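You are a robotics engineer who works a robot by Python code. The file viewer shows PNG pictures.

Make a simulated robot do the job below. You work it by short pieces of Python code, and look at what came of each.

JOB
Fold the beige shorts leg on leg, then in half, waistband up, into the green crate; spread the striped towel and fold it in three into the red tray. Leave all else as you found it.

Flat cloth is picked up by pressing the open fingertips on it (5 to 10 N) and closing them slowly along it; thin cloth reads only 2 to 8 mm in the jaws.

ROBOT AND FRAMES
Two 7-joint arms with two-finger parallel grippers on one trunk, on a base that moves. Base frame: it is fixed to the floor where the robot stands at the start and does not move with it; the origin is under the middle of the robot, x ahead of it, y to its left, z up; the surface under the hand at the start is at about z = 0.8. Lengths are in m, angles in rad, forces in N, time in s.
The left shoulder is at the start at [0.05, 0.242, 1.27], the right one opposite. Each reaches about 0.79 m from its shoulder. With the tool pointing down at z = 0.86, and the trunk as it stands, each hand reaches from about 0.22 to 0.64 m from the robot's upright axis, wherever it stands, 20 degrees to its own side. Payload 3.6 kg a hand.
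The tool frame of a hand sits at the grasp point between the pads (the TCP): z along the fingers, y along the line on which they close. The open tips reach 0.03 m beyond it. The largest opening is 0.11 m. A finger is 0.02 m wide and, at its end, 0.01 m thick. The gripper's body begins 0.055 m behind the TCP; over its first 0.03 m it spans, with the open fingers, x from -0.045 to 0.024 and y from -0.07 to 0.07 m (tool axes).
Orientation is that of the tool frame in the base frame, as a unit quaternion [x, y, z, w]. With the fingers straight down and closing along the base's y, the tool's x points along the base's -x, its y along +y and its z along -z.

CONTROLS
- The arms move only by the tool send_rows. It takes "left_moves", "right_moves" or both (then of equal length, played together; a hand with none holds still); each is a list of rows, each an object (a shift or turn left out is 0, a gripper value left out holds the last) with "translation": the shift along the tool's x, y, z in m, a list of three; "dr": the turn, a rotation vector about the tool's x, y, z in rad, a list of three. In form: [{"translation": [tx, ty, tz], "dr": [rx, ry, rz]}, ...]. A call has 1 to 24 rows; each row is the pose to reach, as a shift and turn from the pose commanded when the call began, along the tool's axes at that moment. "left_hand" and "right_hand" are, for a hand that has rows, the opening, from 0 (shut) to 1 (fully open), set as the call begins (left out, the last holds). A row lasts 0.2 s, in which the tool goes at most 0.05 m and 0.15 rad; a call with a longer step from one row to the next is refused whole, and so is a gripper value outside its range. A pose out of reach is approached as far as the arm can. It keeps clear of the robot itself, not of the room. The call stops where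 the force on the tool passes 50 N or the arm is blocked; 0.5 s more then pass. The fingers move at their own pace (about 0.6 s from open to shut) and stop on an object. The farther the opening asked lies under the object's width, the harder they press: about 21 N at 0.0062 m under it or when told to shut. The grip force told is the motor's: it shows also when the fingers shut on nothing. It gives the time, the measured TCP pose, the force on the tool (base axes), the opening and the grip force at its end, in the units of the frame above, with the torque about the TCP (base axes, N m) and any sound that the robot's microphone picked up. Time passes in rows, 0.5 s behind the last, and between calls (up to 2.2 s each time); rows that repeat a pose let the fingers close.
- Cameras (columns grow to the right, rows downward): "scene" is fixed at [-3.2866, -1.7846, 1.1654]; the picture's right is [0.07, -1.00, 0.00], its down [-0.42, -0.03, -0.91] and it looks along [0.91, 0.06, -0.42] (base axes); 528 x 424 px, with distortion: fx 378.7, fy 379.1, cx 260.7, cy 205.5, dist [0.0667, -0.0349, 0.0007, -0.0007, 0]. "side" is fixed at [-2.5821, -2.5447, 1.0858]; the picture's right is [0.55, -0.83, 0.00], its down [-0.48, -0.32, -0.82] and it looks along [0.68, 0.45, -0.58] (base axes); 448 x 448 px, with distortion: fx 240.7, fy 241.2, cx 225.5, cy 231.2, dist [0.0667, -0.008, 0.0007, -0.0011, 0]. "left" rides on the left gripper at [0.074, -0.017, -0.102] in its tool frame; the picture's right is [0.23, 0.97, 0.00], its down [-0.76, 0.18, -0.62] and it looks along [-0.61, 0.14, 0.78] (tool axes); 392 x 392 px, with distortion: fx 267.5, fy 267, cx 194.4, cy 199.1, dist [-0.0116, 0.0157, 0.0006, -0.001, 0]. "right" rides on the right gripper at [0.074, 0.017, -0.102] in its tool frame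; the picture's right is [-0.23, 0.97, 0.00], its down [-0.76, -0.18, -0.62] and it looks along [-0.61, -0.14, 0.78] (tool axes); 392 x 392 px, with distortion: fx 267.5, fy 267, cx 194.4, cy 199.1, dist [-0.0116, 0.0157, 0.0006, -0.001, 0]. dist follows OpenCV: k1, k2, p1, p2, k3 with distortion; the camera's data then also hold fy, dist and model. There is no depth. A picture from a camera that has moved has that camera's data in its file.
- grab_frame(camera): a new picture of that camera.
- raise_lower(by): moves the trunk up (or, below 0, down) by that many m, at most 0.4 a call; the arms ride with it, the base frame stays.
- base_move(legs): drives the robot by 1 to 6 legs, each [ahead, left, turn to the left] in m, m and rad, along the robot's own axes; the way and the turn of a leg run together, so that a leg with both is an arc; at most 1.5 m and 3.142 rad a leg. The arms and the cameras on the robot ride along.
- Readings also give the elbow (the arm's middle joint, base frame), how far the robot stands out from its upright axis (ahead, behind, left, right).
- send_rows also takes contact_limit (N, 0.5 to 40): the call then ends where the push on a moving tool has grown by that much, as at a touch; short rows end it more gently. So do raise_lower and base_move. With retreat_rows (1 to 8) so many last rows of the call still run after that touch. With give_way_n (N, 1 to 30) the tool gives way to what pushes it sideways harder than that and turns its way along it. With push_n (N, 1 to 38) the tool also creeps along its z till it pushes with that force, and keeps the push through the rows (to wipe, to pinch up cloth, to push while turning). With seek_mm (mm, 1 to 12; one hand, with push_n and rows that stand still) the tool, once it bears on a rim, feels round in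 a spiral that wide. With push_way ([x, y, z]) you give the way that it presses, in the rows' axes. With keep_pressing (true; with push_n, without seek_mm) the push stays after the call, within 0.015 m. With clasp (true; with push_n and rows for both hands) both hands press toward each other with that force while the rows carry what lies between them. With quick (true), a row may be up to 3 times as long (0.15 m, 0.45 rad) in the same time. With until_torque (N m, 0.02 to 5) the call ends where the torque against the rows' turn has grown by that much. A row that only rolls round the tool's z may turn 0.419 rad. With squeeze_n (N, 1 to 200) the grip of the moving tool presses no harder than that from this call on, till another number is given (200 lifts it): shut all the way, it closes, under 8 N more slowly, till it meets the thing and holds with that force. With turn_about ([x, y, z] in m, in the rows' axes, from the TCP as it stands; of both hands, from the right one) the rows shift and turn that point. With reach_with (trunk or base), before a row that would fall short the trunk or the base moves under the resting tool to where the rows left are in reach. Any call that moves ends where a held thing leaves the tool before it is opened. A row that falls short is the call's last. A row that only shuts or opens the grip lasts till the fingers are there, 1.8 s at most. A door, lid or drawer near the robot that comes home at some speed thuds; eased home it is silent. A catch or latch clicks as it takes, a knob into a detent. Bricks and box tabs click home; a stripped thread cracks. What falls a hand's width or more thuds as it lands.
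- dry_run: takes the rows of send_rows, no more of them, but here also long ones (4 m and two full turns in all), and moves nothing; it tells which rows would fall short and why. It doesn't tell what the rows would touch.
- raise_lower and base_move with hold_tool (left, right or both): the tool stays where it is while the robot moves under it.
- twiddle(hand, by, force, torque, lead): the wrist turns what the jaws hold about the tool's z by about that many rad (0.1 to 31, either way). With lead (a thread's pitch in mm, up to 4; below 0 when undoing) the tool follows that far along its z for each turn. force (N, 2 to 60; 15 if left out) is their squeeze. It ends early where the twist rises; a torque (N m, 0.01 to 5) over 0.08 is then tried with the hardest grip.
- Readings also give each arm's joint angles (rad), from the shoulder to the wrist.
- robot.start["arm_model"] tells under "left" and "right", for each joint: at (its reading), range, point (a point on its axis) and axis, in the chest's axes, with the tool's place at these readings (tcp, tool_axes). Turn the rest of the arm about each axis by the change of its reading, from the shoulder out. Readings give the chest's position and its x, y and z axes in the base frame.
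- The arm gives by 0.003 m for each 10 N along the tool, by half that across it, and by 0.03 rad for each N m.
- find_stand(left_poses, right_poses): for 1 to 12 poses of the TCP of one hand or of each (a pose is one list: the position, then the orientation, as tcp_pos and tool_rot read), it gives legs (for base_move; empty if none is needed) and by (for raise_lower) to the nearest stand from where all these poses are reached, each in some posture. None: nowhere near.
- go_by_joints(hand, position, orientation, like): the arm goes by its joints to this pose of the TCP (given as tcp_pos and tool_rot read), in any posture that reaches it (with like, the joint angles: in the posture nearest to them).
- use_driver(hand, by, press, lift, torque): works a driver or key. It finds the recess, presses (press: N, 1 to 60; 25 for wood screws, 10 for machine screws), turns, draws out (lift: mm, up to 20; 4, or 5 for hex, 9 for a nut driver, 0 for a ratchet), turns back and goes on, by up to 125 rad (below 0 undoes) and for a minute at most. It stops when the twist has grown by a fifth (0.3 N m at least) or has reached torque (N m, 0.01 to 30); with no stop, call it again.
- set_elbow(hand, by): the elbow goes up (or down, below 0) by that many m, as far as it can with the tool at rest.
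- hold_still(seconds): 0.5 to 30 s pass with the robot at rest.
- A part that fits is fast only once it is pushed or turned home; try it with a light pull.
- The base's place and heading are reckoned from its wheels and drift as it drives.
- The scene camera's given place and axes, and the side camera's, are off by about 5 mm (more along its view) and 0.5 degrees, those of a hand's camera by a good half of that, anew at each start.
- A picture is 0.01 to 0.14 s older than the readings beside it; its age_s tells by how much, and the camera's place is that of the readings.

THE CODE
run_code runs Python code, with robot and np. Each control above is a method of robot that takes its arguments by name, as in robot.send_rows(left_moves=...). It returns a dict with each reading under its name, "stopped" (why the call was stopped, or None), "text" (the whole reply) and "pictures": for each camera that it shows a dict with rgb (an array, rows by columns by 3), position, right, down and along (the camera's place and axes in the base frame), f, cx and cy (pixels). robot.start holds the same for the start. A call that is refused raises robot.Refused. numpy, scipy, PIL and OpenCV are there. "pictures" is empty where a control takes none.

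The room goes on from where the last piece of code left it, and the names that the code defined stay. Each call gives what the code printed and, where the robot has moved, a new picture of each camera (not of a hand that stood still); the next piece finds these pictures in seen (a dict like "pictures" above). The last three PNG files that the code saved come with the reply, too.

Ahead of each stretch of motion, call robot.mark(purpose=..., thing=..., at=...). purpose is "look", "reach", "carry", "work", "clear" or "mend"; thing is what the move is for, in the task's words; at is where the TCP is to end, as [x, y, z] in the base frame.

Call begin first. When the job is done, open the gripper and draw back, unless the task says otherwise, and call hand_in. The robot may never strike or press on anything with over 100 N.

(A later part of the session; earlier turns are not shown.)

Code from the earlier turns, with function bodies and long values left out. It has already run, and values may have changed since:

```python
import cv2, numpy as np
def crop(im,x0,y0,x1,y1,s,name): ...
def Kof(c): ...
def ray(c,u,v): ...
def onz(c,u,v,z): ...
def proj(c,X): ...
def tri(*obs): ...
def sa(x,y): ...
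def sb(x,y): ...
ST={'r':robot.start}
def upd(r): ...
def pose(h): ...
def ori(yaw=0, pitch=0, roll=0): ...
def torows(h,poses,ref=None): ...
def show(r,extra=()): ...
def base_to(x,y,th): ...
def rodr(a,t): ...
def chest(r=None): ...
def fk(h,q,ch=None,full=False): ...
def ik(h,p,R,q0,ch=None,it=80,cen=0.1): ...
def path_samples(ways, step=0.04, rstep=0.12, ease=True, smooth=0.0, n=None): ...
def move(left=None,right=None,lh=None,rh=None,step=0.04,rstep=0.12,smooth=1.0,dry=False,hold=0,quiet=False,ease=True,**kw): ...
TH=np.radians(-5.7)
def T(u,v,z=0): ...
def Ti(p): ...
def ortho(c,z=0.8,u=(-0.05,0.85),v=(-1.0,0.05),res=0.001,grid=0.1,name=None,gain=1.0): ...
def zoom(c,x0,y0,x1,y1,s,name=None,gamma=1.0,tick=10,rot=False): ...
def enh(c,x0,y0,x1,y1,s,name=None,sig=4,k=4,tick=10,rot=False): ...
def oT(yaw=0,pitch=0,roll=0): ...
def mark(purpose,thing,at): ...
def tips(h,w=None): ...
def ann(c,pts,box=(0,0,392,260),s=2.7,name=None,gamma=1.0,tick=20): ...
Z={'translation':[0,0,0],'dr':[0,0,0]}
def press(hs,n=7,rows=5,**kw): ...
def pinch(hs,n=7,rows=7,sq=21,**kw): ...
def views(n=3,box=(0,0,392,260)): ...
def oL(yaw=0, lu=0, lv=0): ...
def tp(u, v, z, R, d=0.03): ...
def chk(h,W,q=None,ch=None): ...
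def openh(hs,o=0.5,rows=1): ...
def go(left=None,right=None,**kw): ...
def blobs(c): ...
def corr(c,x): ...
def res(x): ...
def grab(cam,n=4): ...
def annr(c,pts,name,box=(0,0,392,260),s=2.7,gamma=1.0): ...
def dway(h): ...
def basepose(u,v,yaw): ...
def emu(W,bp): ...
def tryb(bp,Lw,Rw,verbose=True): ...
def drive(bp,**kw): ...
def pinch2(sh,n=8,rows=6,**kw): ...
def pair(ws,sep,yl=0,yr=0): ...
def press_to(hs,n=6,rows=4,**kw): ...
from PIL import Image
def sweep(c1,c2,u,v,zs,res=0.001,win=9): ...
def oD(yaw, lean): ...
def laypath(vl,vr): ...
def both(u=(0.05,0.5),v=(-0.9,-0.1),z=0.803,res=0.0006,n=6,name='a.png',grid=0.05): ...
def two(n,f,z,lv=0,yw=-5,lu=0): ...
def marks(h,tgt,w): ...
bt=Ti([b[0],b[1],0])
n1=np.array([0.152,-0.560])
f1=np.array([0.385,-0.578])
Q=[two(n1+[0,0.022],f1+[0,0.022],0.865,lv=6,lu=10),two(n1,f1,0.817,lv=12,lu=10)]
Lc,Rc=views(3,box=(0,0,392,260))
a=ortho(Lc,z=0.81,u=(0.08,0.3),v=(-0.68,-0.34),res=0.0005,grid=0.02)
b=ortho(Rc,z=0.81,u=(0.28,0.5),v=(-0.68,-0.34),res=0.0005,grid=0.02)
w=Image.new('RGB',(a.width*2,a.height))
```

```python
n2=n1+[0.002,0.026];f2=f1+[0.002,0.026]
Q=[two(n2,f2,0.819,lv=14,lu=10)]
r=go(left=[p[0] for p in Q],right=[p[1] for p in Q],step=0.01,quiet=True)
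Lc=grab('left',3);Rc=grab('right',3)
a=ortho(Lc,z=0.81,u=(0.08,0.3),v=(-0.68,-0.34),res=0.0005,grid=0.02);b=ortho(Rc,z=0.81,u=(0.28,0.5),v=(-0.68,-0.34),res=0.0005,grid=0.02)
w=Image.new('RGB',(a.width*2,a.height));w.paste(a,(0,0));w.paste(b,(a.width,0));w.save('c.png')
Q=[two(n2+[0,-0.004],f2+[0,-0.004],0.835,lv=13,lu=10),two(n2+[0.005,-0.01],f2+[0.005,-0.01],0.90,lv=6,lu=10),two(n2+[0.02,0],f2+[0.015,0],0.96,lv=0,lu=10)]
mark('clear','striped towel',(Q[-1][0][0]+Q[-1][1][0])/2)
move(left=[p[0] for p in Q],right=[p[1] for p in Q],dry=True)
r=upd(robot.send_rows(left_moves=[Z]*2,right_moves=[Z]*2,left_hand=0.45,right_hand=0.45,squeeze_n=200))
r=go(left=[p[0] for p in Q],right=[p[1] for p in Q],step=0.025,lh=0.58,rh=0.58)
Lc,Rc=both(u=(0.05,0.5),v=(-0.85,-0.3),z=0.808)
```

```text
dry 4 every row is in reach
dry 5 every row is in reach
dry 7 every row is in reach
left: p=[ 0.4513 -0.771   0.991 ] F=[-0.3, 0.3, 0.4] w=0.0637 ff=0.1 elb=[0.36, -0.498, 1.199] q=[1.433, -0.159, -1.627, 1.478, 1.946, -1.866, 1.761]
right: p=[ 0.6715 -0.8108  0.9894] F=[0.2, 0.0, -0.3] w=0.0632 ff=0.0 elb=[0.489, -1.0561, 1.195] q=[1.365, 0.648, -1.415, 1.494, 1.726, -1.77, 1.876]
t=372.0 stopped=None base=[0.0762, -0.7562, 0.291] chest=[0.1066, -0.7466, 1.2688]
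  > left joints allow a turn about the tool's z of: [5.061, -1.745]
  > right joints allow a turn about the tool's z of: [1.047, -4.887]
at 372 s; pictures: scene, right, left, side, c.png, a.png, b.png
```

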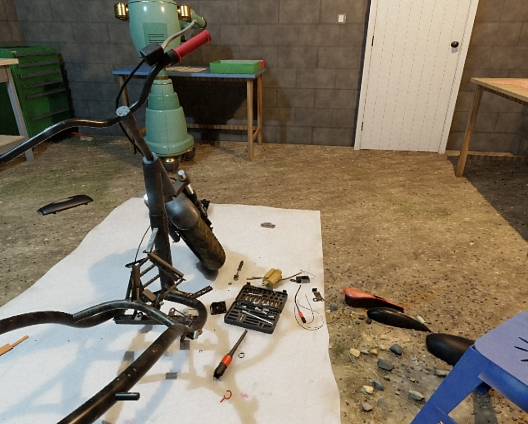

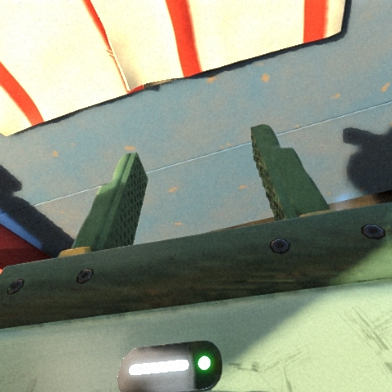

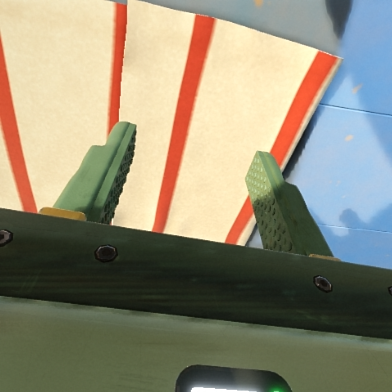

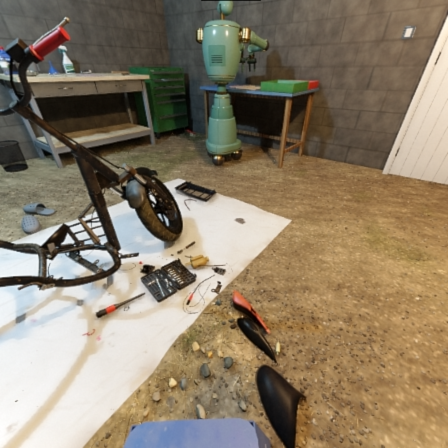

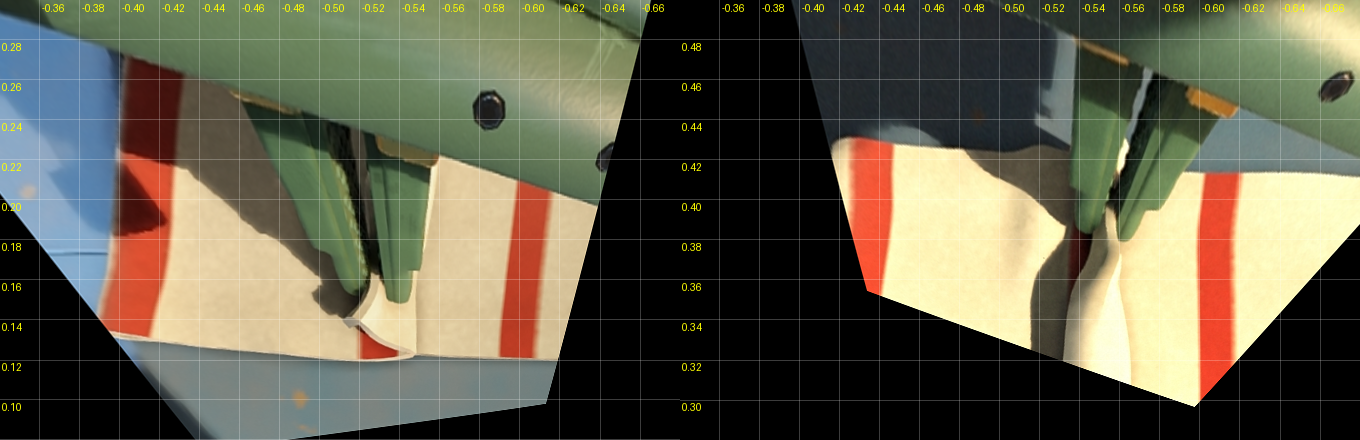

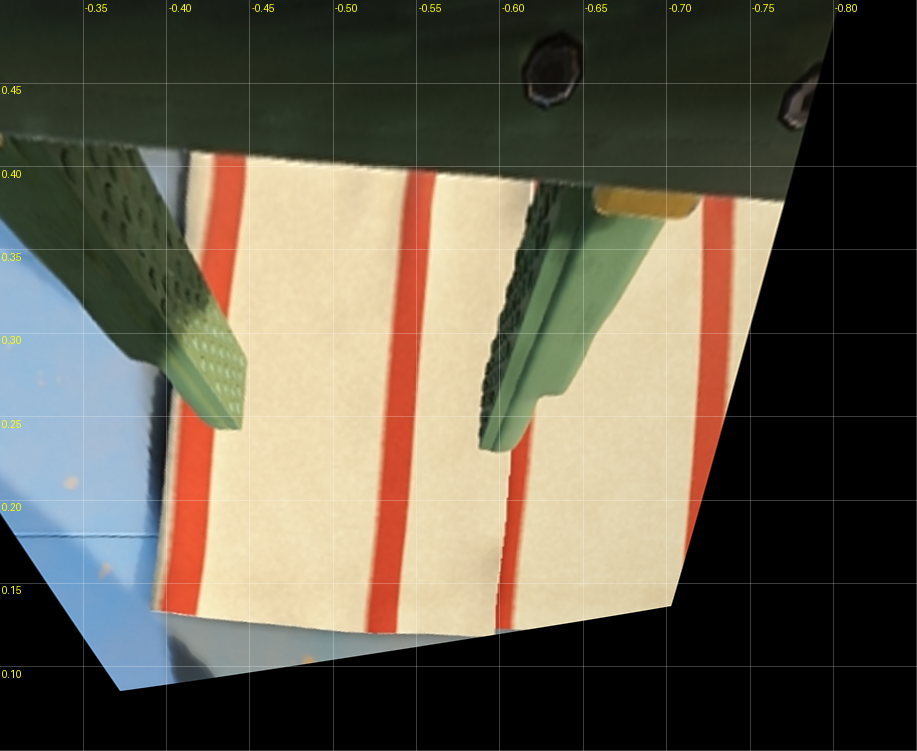

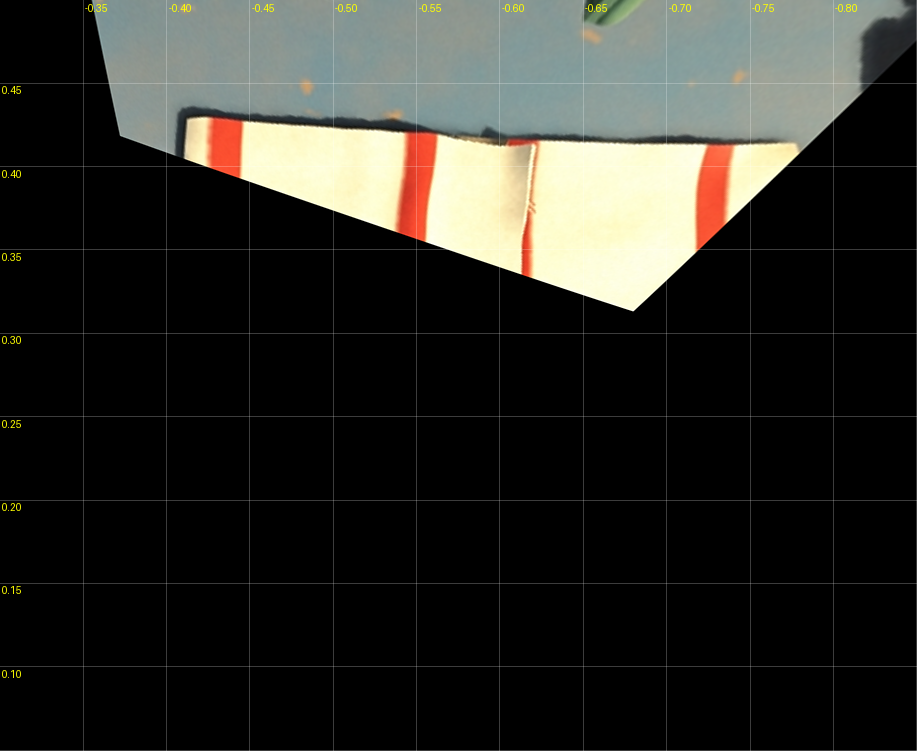

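```python
n0=np.array([0.160,-0.7555]);f0=np.array([0.385,-0.764])
B3=basepose(-0.197,-0.778,23);B4=basepose(-0.197,-0.578,23)
P=[two(n0,f0,0.875,lu=12,yw=-2),two(n0,f0,0.802,lu=12,yw=-2),two(n0+[0,0.085],f0+[0,0.085],0.888,lu=12,yw=-2)]
tryb(B3,[p[0] for p in P],[p[1] for p in P],False)
chk('left',emu([p[0] for p in P],B3));chk('right',emu([p[1] for p in P],B3))
n1=np.array([0.160,-0.415]);f1=np.array([0.395,-0.435])
Q=[two(n1+[0,-0.05],f1+[0,-0.05],0.888,lu=14),two(n1,f1,0.825,lv=-8,lu=18)]
tryb(B4,[p[0] for p in Q],[p[1] for p in Q])
```

```text
dry 9 every row is in reach
left [ 0.156 -0.538  0.905] [ 1.16 -0.15 -1.63  1.42  1.67 -1.84  1.74] err 0.0 mg 0.25 [ 0.03 -0.28  1.12]
left [ 0.156 -0.538  0.832] [ 0.93 -0.17 -1.54  1.24  1.4  -1.79  1.55] err 0.0 mg 0.23 [-0.01 -0.3   1.07]
left [ 0.157 -0.453  0.918] [ 1.22  0.1  -1.6   1.62  1.72 -1.85  1.68] err 0.0 mg 0.5 [ 0.01 -0.2   1.13]
right [ 0.374 -0.549  0.904] [ 1.14  0.61 -1.36  1.48  1.46 -1.65  1.83] err 0.0 mg 1.01 [ 0.22 -0.81  1.14]
right [ 0.374 -0.549  0.831] [ 0.96  0.51 -1.25  1.29  1.26 -1.52  1.68] err 0.0 mg 0.91 [ 0.2  -0.79  1.09]
right [ 0.375 -0.464  0.917] [ 1.15  0.34 -1.27  1.24  1.43 -1.76  1.84] err 0.0 mg 0.74 [ 0.22 -0.73  1.13]
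dry 6 every row is in reach
left [ 0.157 -0.394  0.855] [ 1.02  0.29 -1.48  1.57  1.54 -1.64  1.26] err 0.0 mg 0.69 [-0.04 -0.16  1.09]
right [ 0.383 -0.416  0.853] [ 1.14 -0.01 -1.35  0.69  1.18 -1.57  1.76] err 0.0 mg 0.39 [ 0.18 -0.62  1.12]
at 372 s; pictures: scene, side
```

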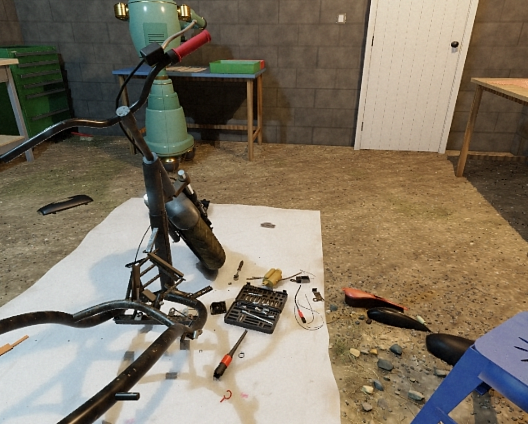

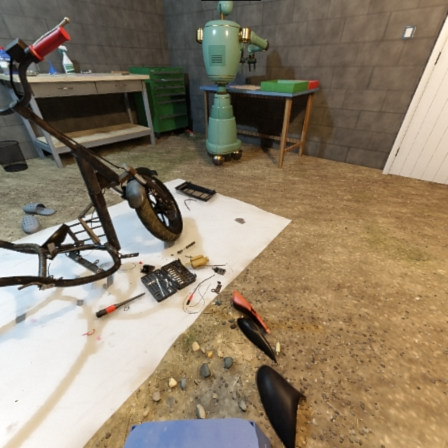

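```python
mark('reach','striped towel',(P[1][0][0]+P[1][1][0])/2)
r=drive(B3)
r=go(left=[P[0][0]],right=[P[0][1]])
Lc=grab('left',5);Rc=grab('right',5)
annr(Lc,marks('left',P[1][0],0.064),'a.png');annr(Rc,marks('right',P[1][1],0.064),'b.png')
a=ortho(Lc,z=0.804,u=(0.08,0.28),v=(-0.84,-0.58),res=0.0004,grid=0.02);b=ortho(Rc,z=0.804,u=(0.30,0.50),v=(-0.84,-0.58),res=0.0004,grid=0.02)
w=Image.new('RGB',(a.width*2,a.height));w.paste(a,(0,0));w.paste(b,(a.width,0));w.save('c.png')
```

```text
left: p=[ 0.4343 -0.9903  0.9907] F=[-0.3, 0.0, 0.4] w=0.0637 ff=0.0 elb=[0.3402, -0.7178, 1.199] q=[1.433, -0.161, -1.627, 1.475, 1.946, -1.866, 1.759]
right: p=[ 0.6546 -1.0273  0.9893] F=[0.3, -0.3, -0.1] w=0.0632 ff=0.0 elb=[0.4751, -1.274, 1.1961] q=[1.365, 0.648, -1.417, 1.492, 1.726, -1.772, 1.876]
t=374.4 stopped=None base=[0.0585, -0.9806, 0.31] chest=[0.0891, -0.9696, 1.2686]
base in table [-0.1968 -0.782 ] 23.461691649055517
dry 4 every row is in reach
left: p=[ 0.4158 -0.9895  0.9051] F=[0.1, 0.5, 0.4] w=0.0637 ff=0.0 elb=[0.3229, -0.7212, 1.146] q=[1.257, -0.152, -1.726, 1.431, 1.723, -1.728, 1.724]
right: p=[ 0.6328 -1.0191  0.9044] F=[0.3, -0.3, -0.2] w=0.0632 ff=0.1 elb=[0.462, -1.2659, 1.152] q=[1.204, 0.609, -1.456, 1.477, 1.485, -1.597, 1.834]
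t=375.8 stopped=None base=[0.0586, -0.9803, 0.31] chest=[0.089, -0.9691, 1.2686]
  > left joints allow a turn about the tool's z of: [4.712, -1.222]
  > right joints allow a turn about the tool's z of: [1.047, -4.712]
at 376 s; pictures: scene, right, left, side, a.png, b.png, c.png
```

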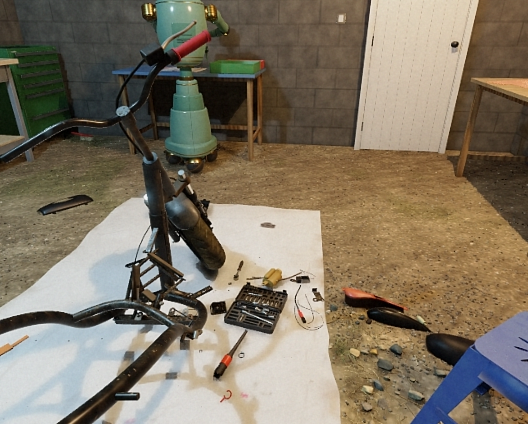

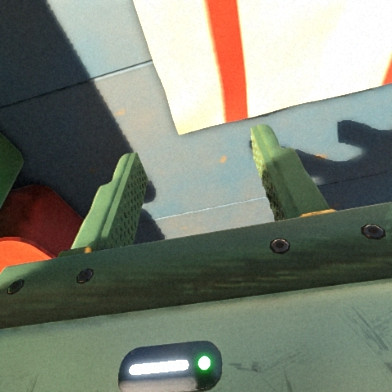

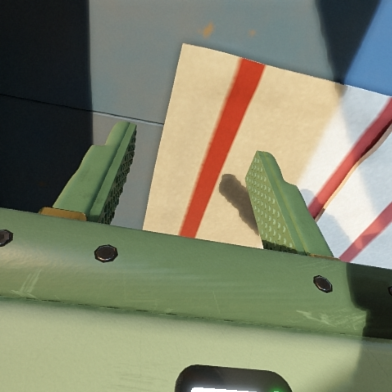

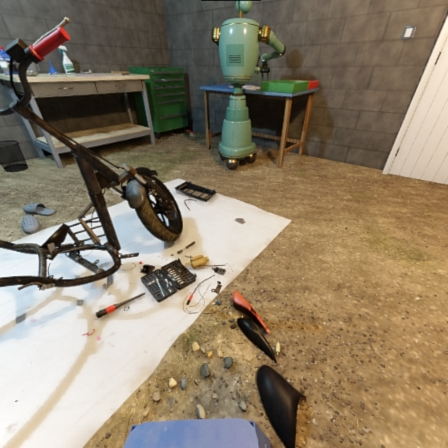

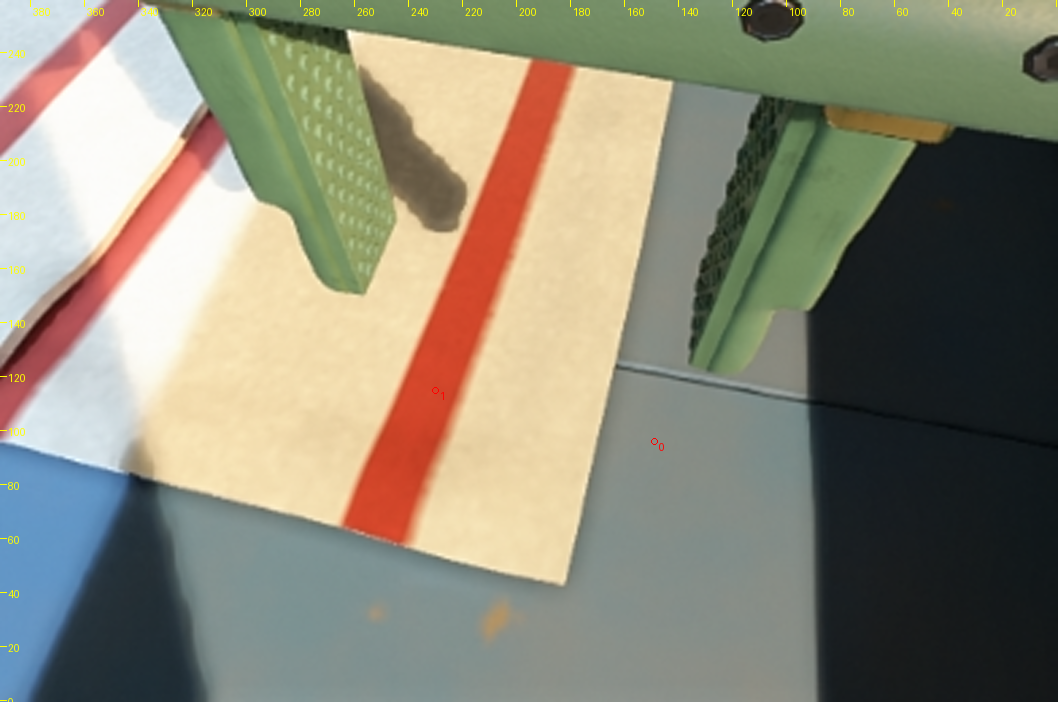

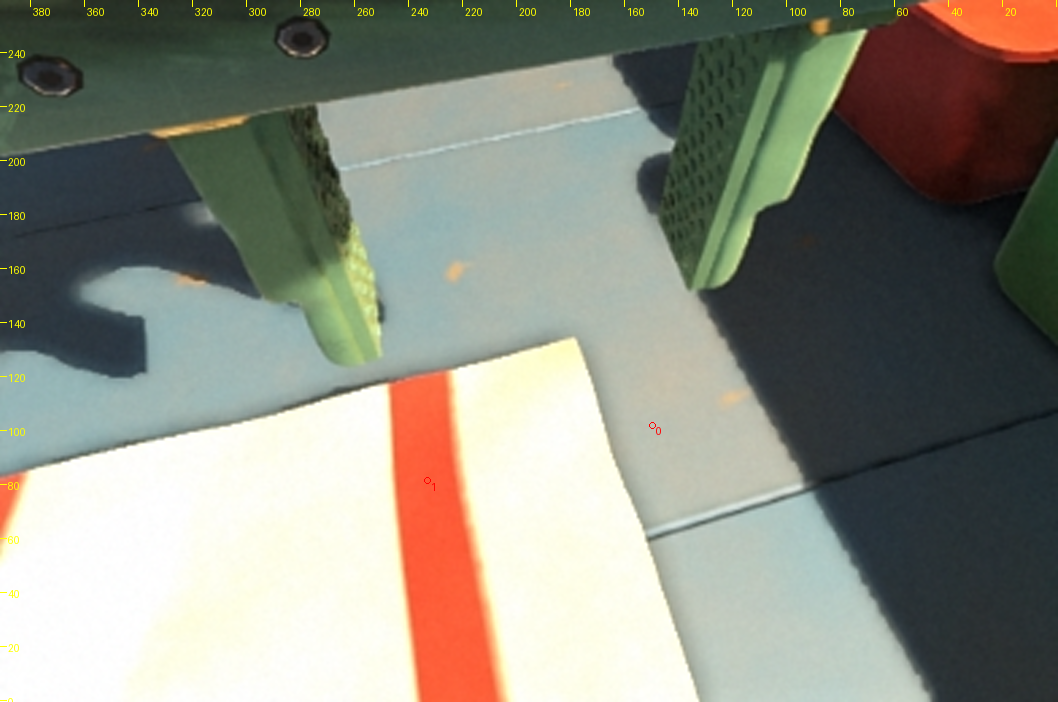

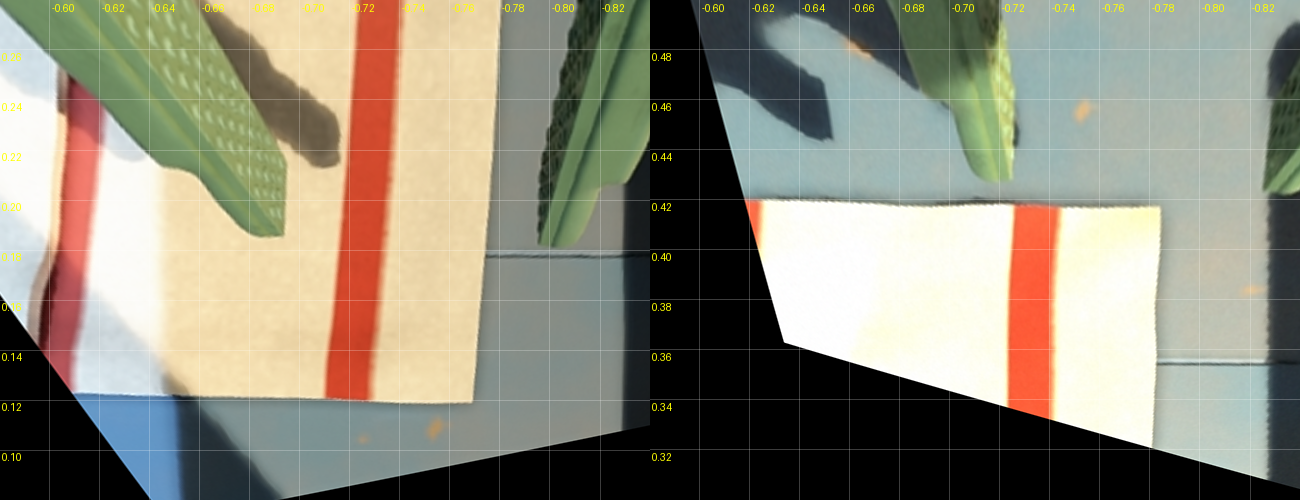

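```python
n0=np.array([0.148,-0.757]);f0=np.array([0.386,-0.769])
G=two(n0,f0,0.808,lu=12,yw=-3)
r=go(left=[G[0]],right=[G[1]],step=0.025,quiet=True)
r=press_to(['left','right'],n=7)
r=pinch(['left','right'],n=7,rows=7)
Lc,Rc=views(3,box=(60,20,392,260))
print([Ti(tips(h).mean(0)) for h in ('left','right')])
```

```text
dry 4 every row is in reach
left: p=[ 0.404  -0.9905  0.8326] F=[0.2, 0.2, 4.0] w=0.0637 ff=0.1 elb=[0.301, -0.7311, 1.104] q=[1.105, -0.166, -1.789, 1.304, 1.536, -1.59, 1.609]
right: p=[ 0.634  -1.0252  0.8353] F=[-1.1, -0.4, 8.1] w=0.0632 ff=0.1 elb=[0.4491, -1.2531, 1.1189] q=[1.086, 0.55, -1.461, 1.312, 1.335, -1.415, 1.735]
t=377.9 stopped=None base=[0.0586, -0.9803, 0.31] chest=[0.0881, -0.9689, 1.2688]
  > left joints allow a turn about the tool's z of: [4.538, -1.396]
  > right joints allow a turn about the tool's z of: [1.222, -4.712]
left: p=[ 0.4044 -0.9906  0.8325] F=[-0.3, 0.3, 7.2] w=0.0073 ff=14.9 elb=[0.301, -0.732, 1.1031] q=[1.105, -0.166, -1.791, 1.306, 1.531, -1.59, 1.613]
right: p=[ 0.6344 -1.0253  0.8357] F=[-0.7, -1.5, 6.3] w=0.0047 ff=21.2 elb=[0.4499, -1.2519, 1.119] q=[1.086, 0.548, -1.461, 1.312, 1.332, -1.422, 1.74]
t=380.1 stopped=None base=[0.0586, -0.9803, 0.31] chest=[0.0881, -0.969, 1.2687]
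  > left joints allow a turn about the tool's z of: [4.538, -1.396]
  > right joints allow a turn about the tool's z of: [1.222, -4.712]
[array([ 0.1486, -0.7576,  0.8025]), array([ 0.3871, -0.7693,  0.8064])]
at 380 s; pictures: scene, right, left, side, a.png, b.png, c.png
```

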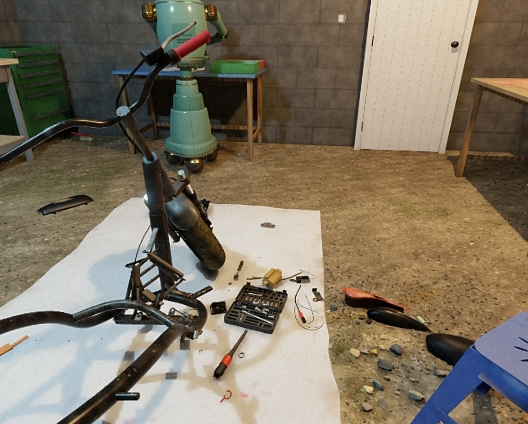

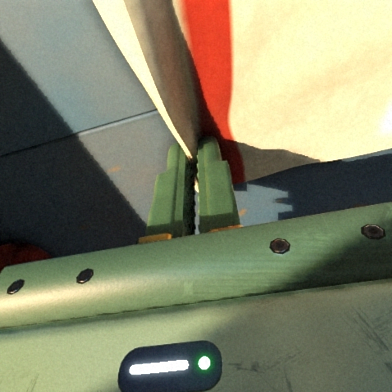

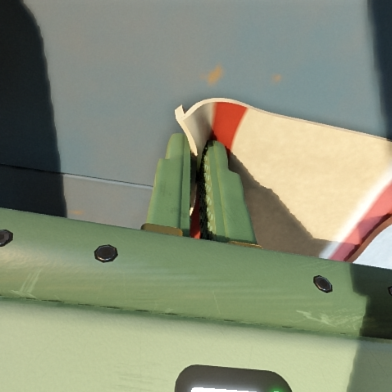

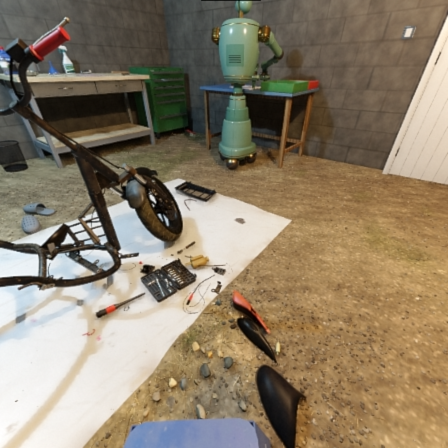

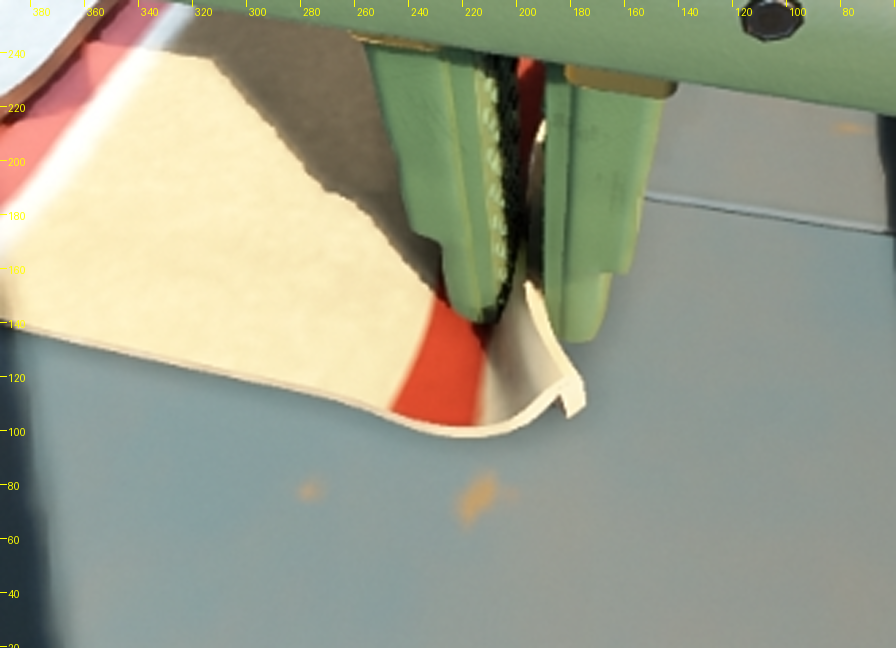

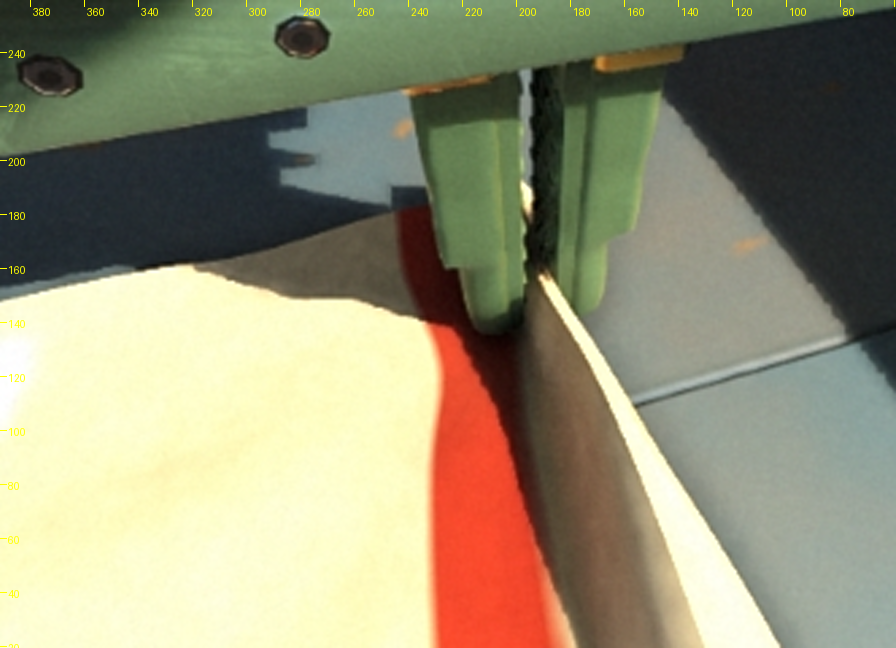

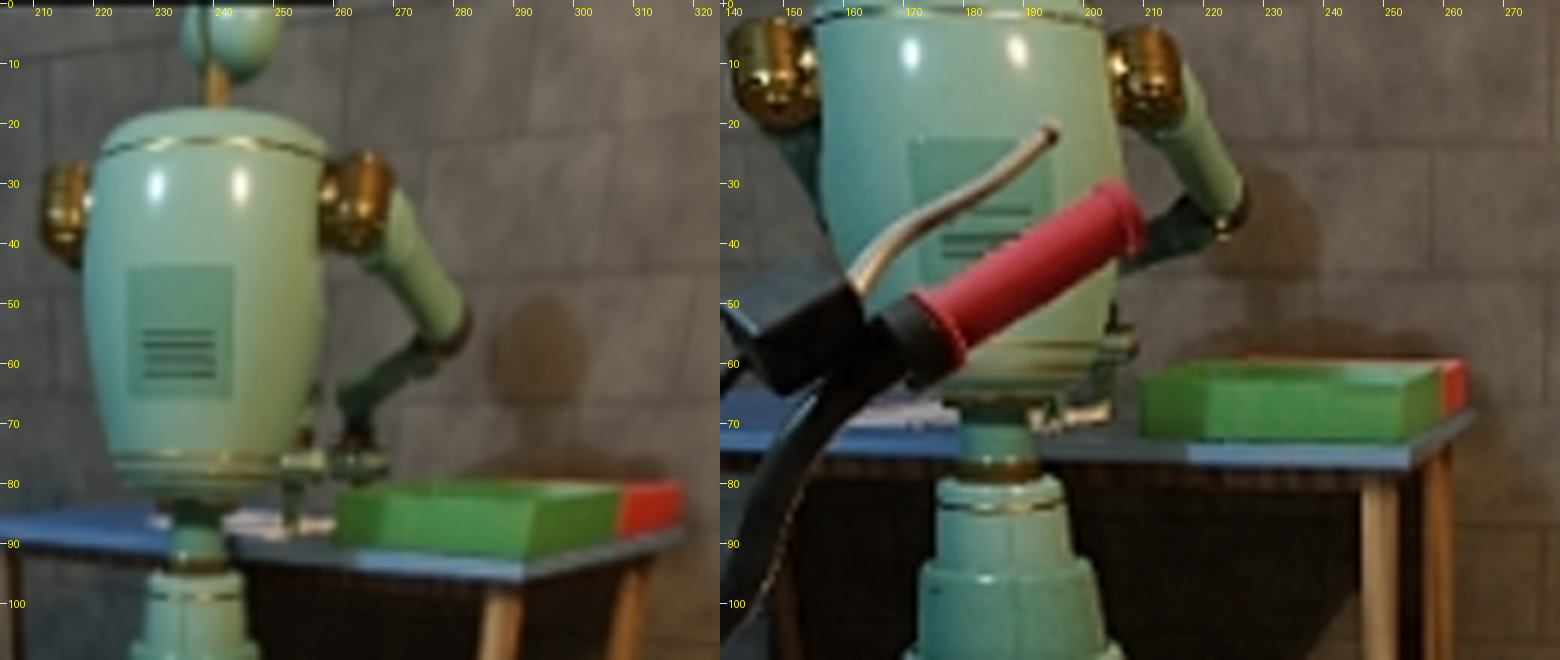

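```python
nc=Ti(tips('left').mean(0))[:2];fc=Ti(tips('right').mean(0))[:2]
mark('work','striped towel',(two([0.158,-0.44],[0.395,-0.46],0.825)[0][0]+two([0.158,-0.44],[0.395,-0.46],0.825)[1][0])/2)
P=[two(nc+[0,0.028],fc+[0,0.027],0.842,lu=12,yw=-3),two(nc+[0.001,0.08],fc+[0.001,0.077],0.895,lu=13,yw=-3)]
r=go(left=[p[0] for p in P],right=[p[1] for p in P],step=0.02)
b=ST['r']['robot x, y, heading'];bt=Ti([b[0],b[1],0])
if min(r['left_grip_width'],r['right_grip_width'])>0.002:
    r=drive(basepose(bt[0]+0.003,bt[1]+0.165,np.degrees(b[2]-TH)))
print([Ti(tips(h).mean(0)) for h in ('left','right')])
Lc,Rc=views(3,box=(0,0,392,260))
a=ortho(Lc,z=0.81,u=(0.05,0.3),v=(-0.70,-0.36),res=0.0005,grid=0.02);b=ortho(Rc,z=0.81,u=(0.28,0.53),v=(-0.70,-0.36),res=0.0005,grid=0.02)
w=Image.new('RGB',(a.width*2,a.height));w.paste(a,(0,0));w.paste(b,(a.width,0));w.save('c.png')
```

```text
dry 8 every row is in reach
left: p=[ 0.4131 -0.9096  0.9232] F=[0.4, -0.2, 0.2] w=0.0047 ff=21.2 elb=[0.3152, -0.641, 1.1619] q=[1.323, 0.099, -1.714, 1.676, 1.751, -1.724, 1.696]
right: p=[ 0.6428 -0.9494  0.921 ] F=[0.0, -0.4, -0.1] w=0.0044 ff=21.4 elb=[0.471, -1.2011, 1.1521] q=[1.243, 0.401, -1.424, 1.299, 1.497, -1.665, 1.885]
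t=382.1 stopped=None base=[0.0586, -0.9803, 0.31] chest=[0.0889, -0.9686, 1.2687]
  > left joints allow a turn about the tool's z of: [4.712, -1.396]
  > right joints allow a turn about the tool's z of: [1.047, -4.887]
left: p=[ 0.4317 -0.7439  0.9225] F=[0.5, 0.4, 0.7] w=0.0047 ff=21.2 elb=[0.3319, -0.4761, 1.1611] q=[1.323, 0.099, -1.714, 1.672, 1.751, -1.724, 1.693]
right: p=[ 0.6613 -0.7826  0.9212] F=[-0.1, -0.1, -0.2] w=0.0044 ff=21.0 elb=[0.491, -1.035, 1.1522] q=[1.244, 0.4, -1.426, 1.295, 1.501, -1.669, 1.883]
t=383.9 stopped=None base=[0.0745, -0.8142, 0.307] chest=[0.1072, -0.804, 1.2687]
base in table [-0.1974 -0.6148] 23.28980431051627
[array([ 0.151 , -0.5095,  0.8925]), array([ 0.3899, -0.5251,  0.8919])]
at 385 s; pictures: scene, right, left, side, a.png, b.png, c.png
```

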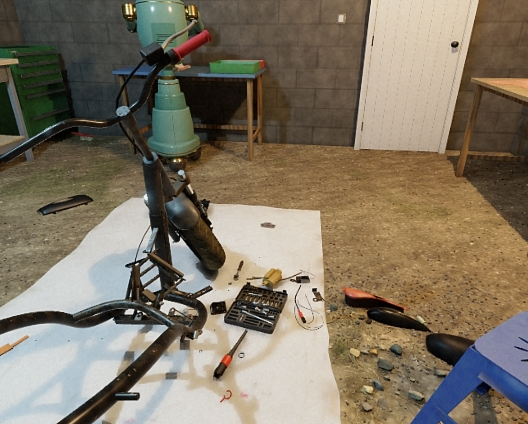

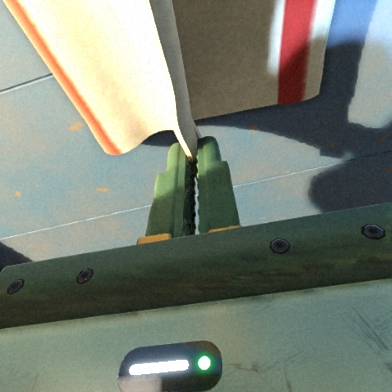

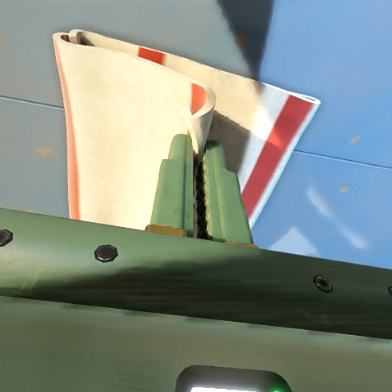

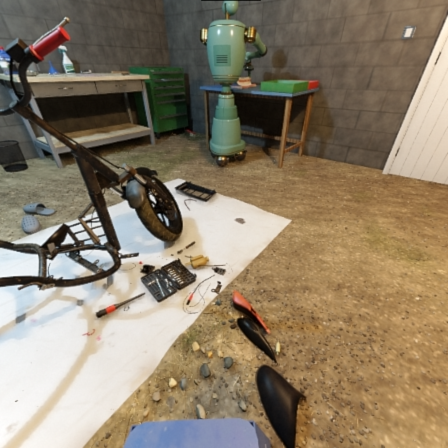

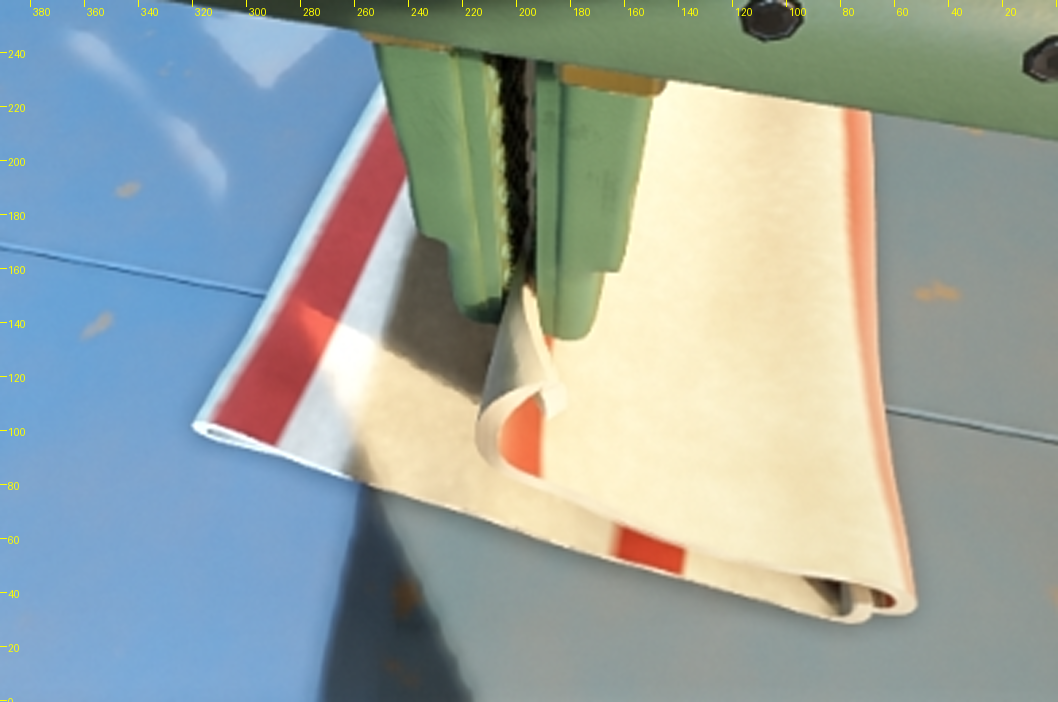

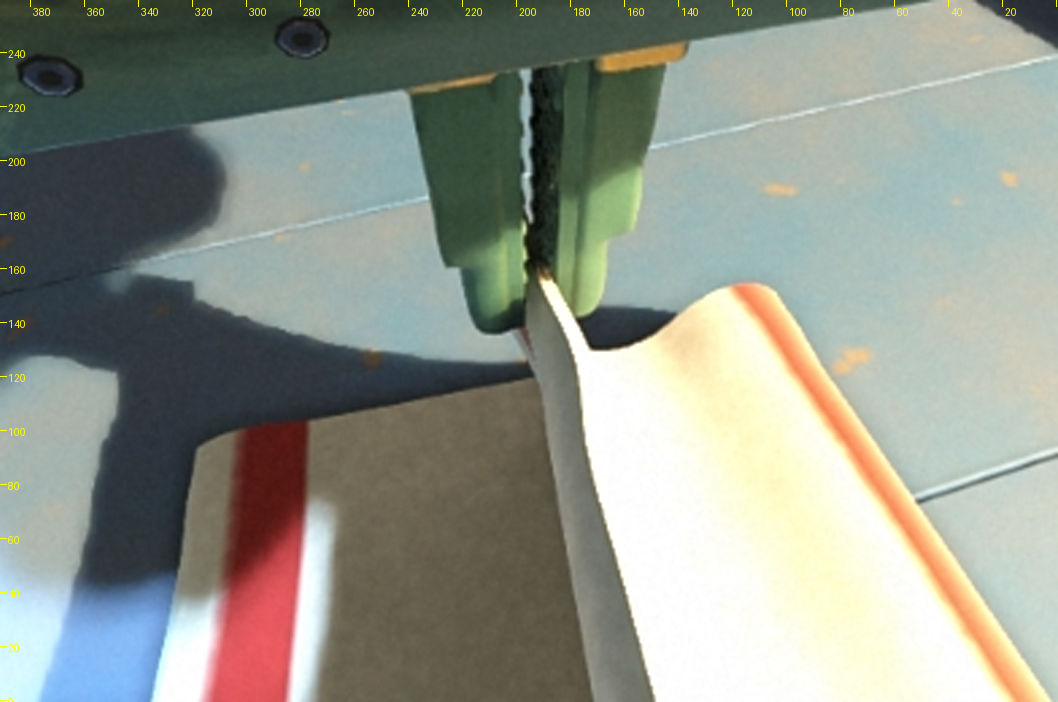

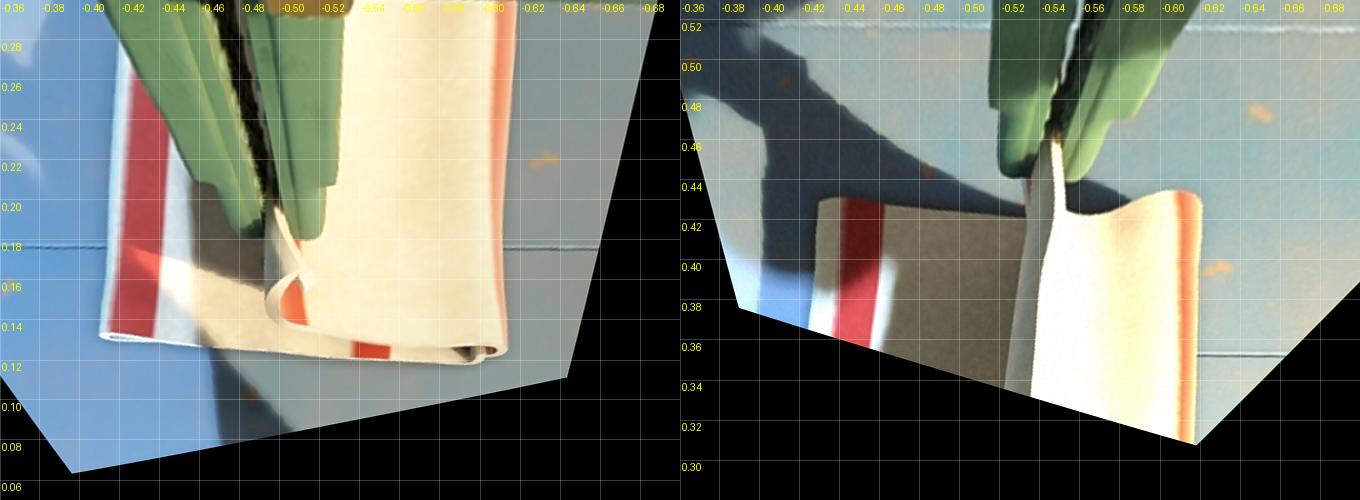

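```python
n1=np.array([0.157,-0.450]);f1=np.array([0.396,-0.466])
Q=[two(n1+[-0.003,-0.028],f1+[-0.003,-0.028],0.858,lv=-6,lu=15,yw=-4),two(n1,f1,0.823,lv=-12,lu=17,yw=-4)]
r=go(left=[p[0] for p in Q],right=[p[1] for p in Q],step=0.018)
Lc=grab('left',3);Rc=grab('right',3)
a=ortho(Lc,z=0.814,u=(0.08,0.3),v=(-0.66,-0.36),res=0.0005,grid=0.02);b=ortho(Rc,z=0.814,u=(0.28,0.5),v=(-0.66,-0.36),res=0.0005,grid=0.02)
w=Image.new('RGB',(a.width*2,a.height));w.paste(a,(0,0));w.paste(b,(a.width,0));w.save('c.png')
```

```text
dry 7 every row is in reach
left: p=[ 0.4446 -0.6797  0.8521] F=[0.7, 0.1, 0.5] w=0.0047 ff=21.6 elb=[0.2761, -0.4182, 1.1078] q=[1.108, 0.335, -1.607, 1.588, 1.588, -1.436, 1.208]
right: p=[ 0.672  -0.7195  0.851 ] F=[-0.6, -0.2, 0.4] w=0.0044 ff=20.7 elb=[0.438, -0.8739, 1.1359] q=[1.204, -0.148, -1.506, 0.428, 1.318, -1.503, 1.655]
t=386.8 stopped=None base=[0.0744, -0.8147, 0.307] chest=[0.1074, -0.8053, 1.2688]
  > left joints allow a turn about the tool's z of: [4.189, -1.745]
  > right joints allow a turn about the tool's z of: [1.396, -4.538]
at 387 s; pictures: scene, right, left, side, c.png
```

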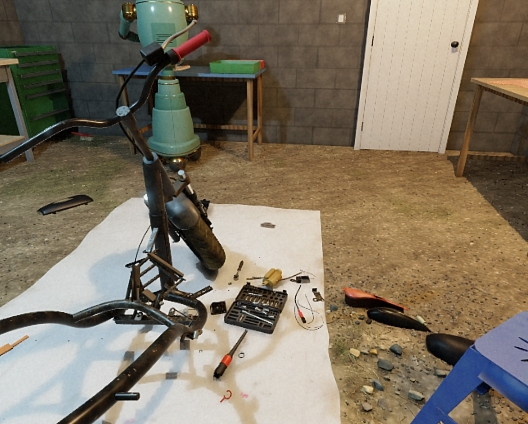

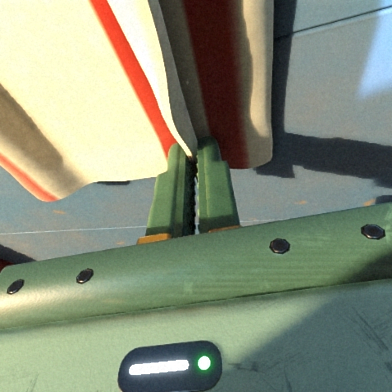

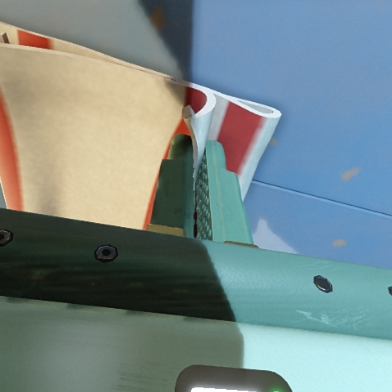

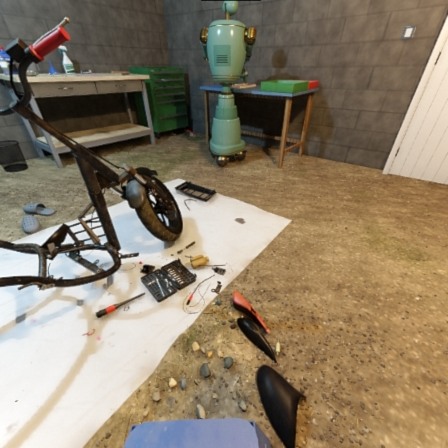

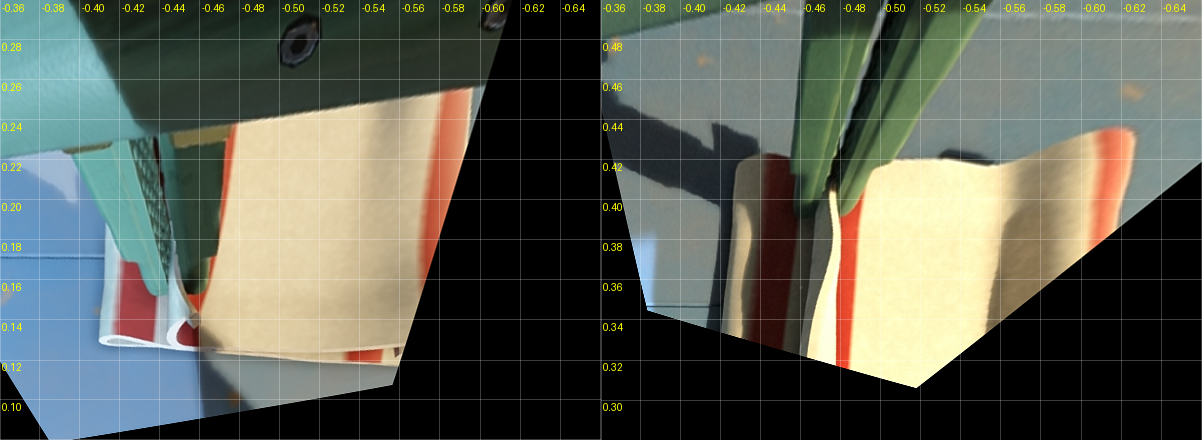

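```python
Q=[two(n1+[0,0.004],f1+[0,0.003],0.842,lv=-10,lu=17,yw=-4),two(n1+[0,0.008],f1+[-0.003,0.003],0.90,lv=-4,lu=15,yw=-4)]
RP=oL(-94,0,0)
Lw=[p[0] for p in Q]+[tp(0.17,-0.46,0.95,oL(-45,0,0)),tp(0.16,-0.49,0.95,RP)]
Rw=[p[1] for p in Q]+[(T(0.33,-0.62,1.04),oL(30,10,5)),(T(0.20,-0.74,1.10),oD(70,18))]
mark('clear','striped towel',(Lw[-1][0]+Rw[-1][0])/2)
move(left=Lw,right=Rw,dry=True)
r=upd(robot.send_rows(left_moves=[Z]*2,right_moves=[Z]*2,left_hand=0.45,right_hand=0.45,squeeze_n=200))
r=go(left=Lw,right=Rw,step=0.03,lh=0.75,rh=1.0)
Lc=grab('left',5);Rc=grab('right',5)
a=ortho(Lc,z=0.814,u=(0.05,0.5),v=(-0.68,-0.33),res=0.0005,grid=0.05);b=ortho(Rc,z=0.814,u=(0.05,0.5),v=(-0.68,-0.33),res=0.0005,grid=0.05)
w=Image.new('RGB',(a.width*2,a.height));w.paste(a,(0,0));w.paste(b,(a.width,0));w.save('c.png')
annr(Lc,[],'a.png');annr(Rc,[],'b.png')
```

```text
dry 17 right hand would fall short: row 16, 17 (row 16: joint 4 at its end (1 is at the shoulder); short by 0.004 m and 0.017 rad; the last pose is in reach with the trunk moved by 0.05 m; with reach_with the robot looks for a place from which the rows are in reach)
dry 18 right hand would fall short: row 17, 18 (row 17: joint 4 at its end (1 is at the shoulder); short by 0.005 m and 0.017 rad; the last pose is in reach with the trunk moved by 0.05 m; with reach_with the robot looks for a place from which the rows are in reach)
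Traceback (most recent call last):
  File "code132", line 8, in <module>
    r=go(left=Lw,right=Rw,step=0.03,lh=0.75,rh=1.0)
  File "code23", line 5, in go
    if 'every row is in reach' not in r['text']: raise Exception('not in reach')
                                                 ^^^^^^^^^^^^^^^^^^^^^^^^^^^^^^^
Exception: not in reach
at 388 s; pictures: scene, right, left, side
```

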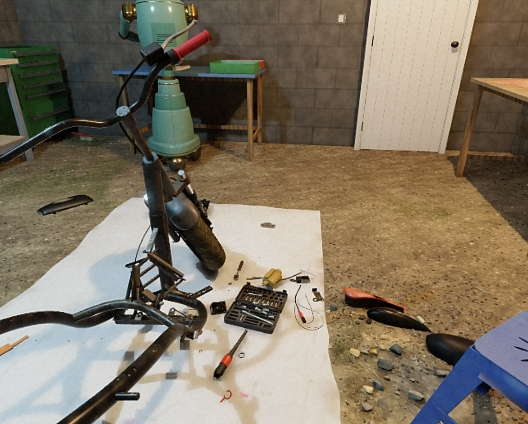

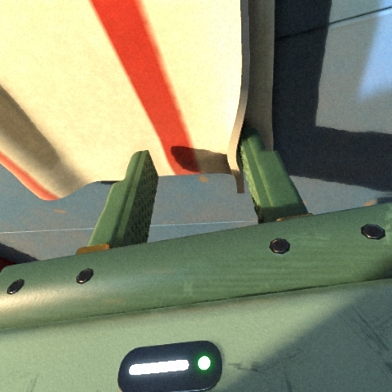

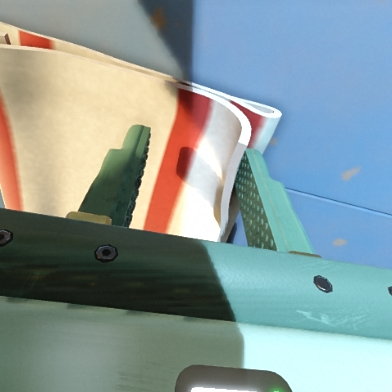

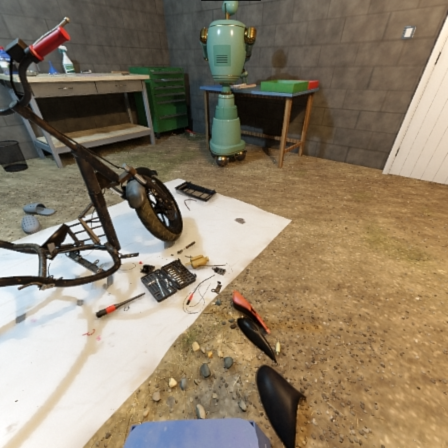

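```python
Rw[-1]=(T(0.235,-0.74,1.09),oD(68,16))
r=go(left=Lw,right=Rw,step=0.03,lh=0.75,rh=1.0)
Lc=grab('left',5);Rc=grab('right',5)
a=ortho(Lc,z=0.814,u=(0.05,0.5),v=(-0.68,-0.33),res=0.0005,grid=0.05);b=ortho(Rc,z=0.814,u=(0.05,0.5),v=(-0.68,-0.33),res=0.0005,grid=0.05)
w=Image.new('RGB',(a.width*2,a.height));w.paste(a,(0,0));w.paste(b,(a.width,0));w.save('c.png')
annr(Lc,[],'a.png');annr(Rc,[],'b.png')
```

```text
dry 18 every row is in reach
left: p=[ 0.4434 -0.7255  0.9802] F=[-0.2, 0.6, 0.4] w=0.0824 ff=0.1 elb=[0.3302, -0.46, 1.171] q=[1.344, 0.155, -1.545, 1.733, 1.908, -1.955, 0.166]
right: p=[ 0.4901 -0.9813  1.0891] F=[-0.3, -0.6, -0.2] w=0.11 ff=0.0 elb=[0.361, -1.2969, 1.249] q=[1.246, 1.417, -1.115, 2.431, 1.995, -1.649, 0.728]
t=392.6 stopped=None base=[0.0744, -0.8147, 0.307] chest=[0.1071, -0.805, 1.2681]
  > left joints allow a turn about the tool's z of: [3.491, -2.967]
  > right joints allow a turn about the tool's z of: [2.269, -3.665]
at 393 s; pictures: scene, right, left, side, c.png, a.png, b.png
```

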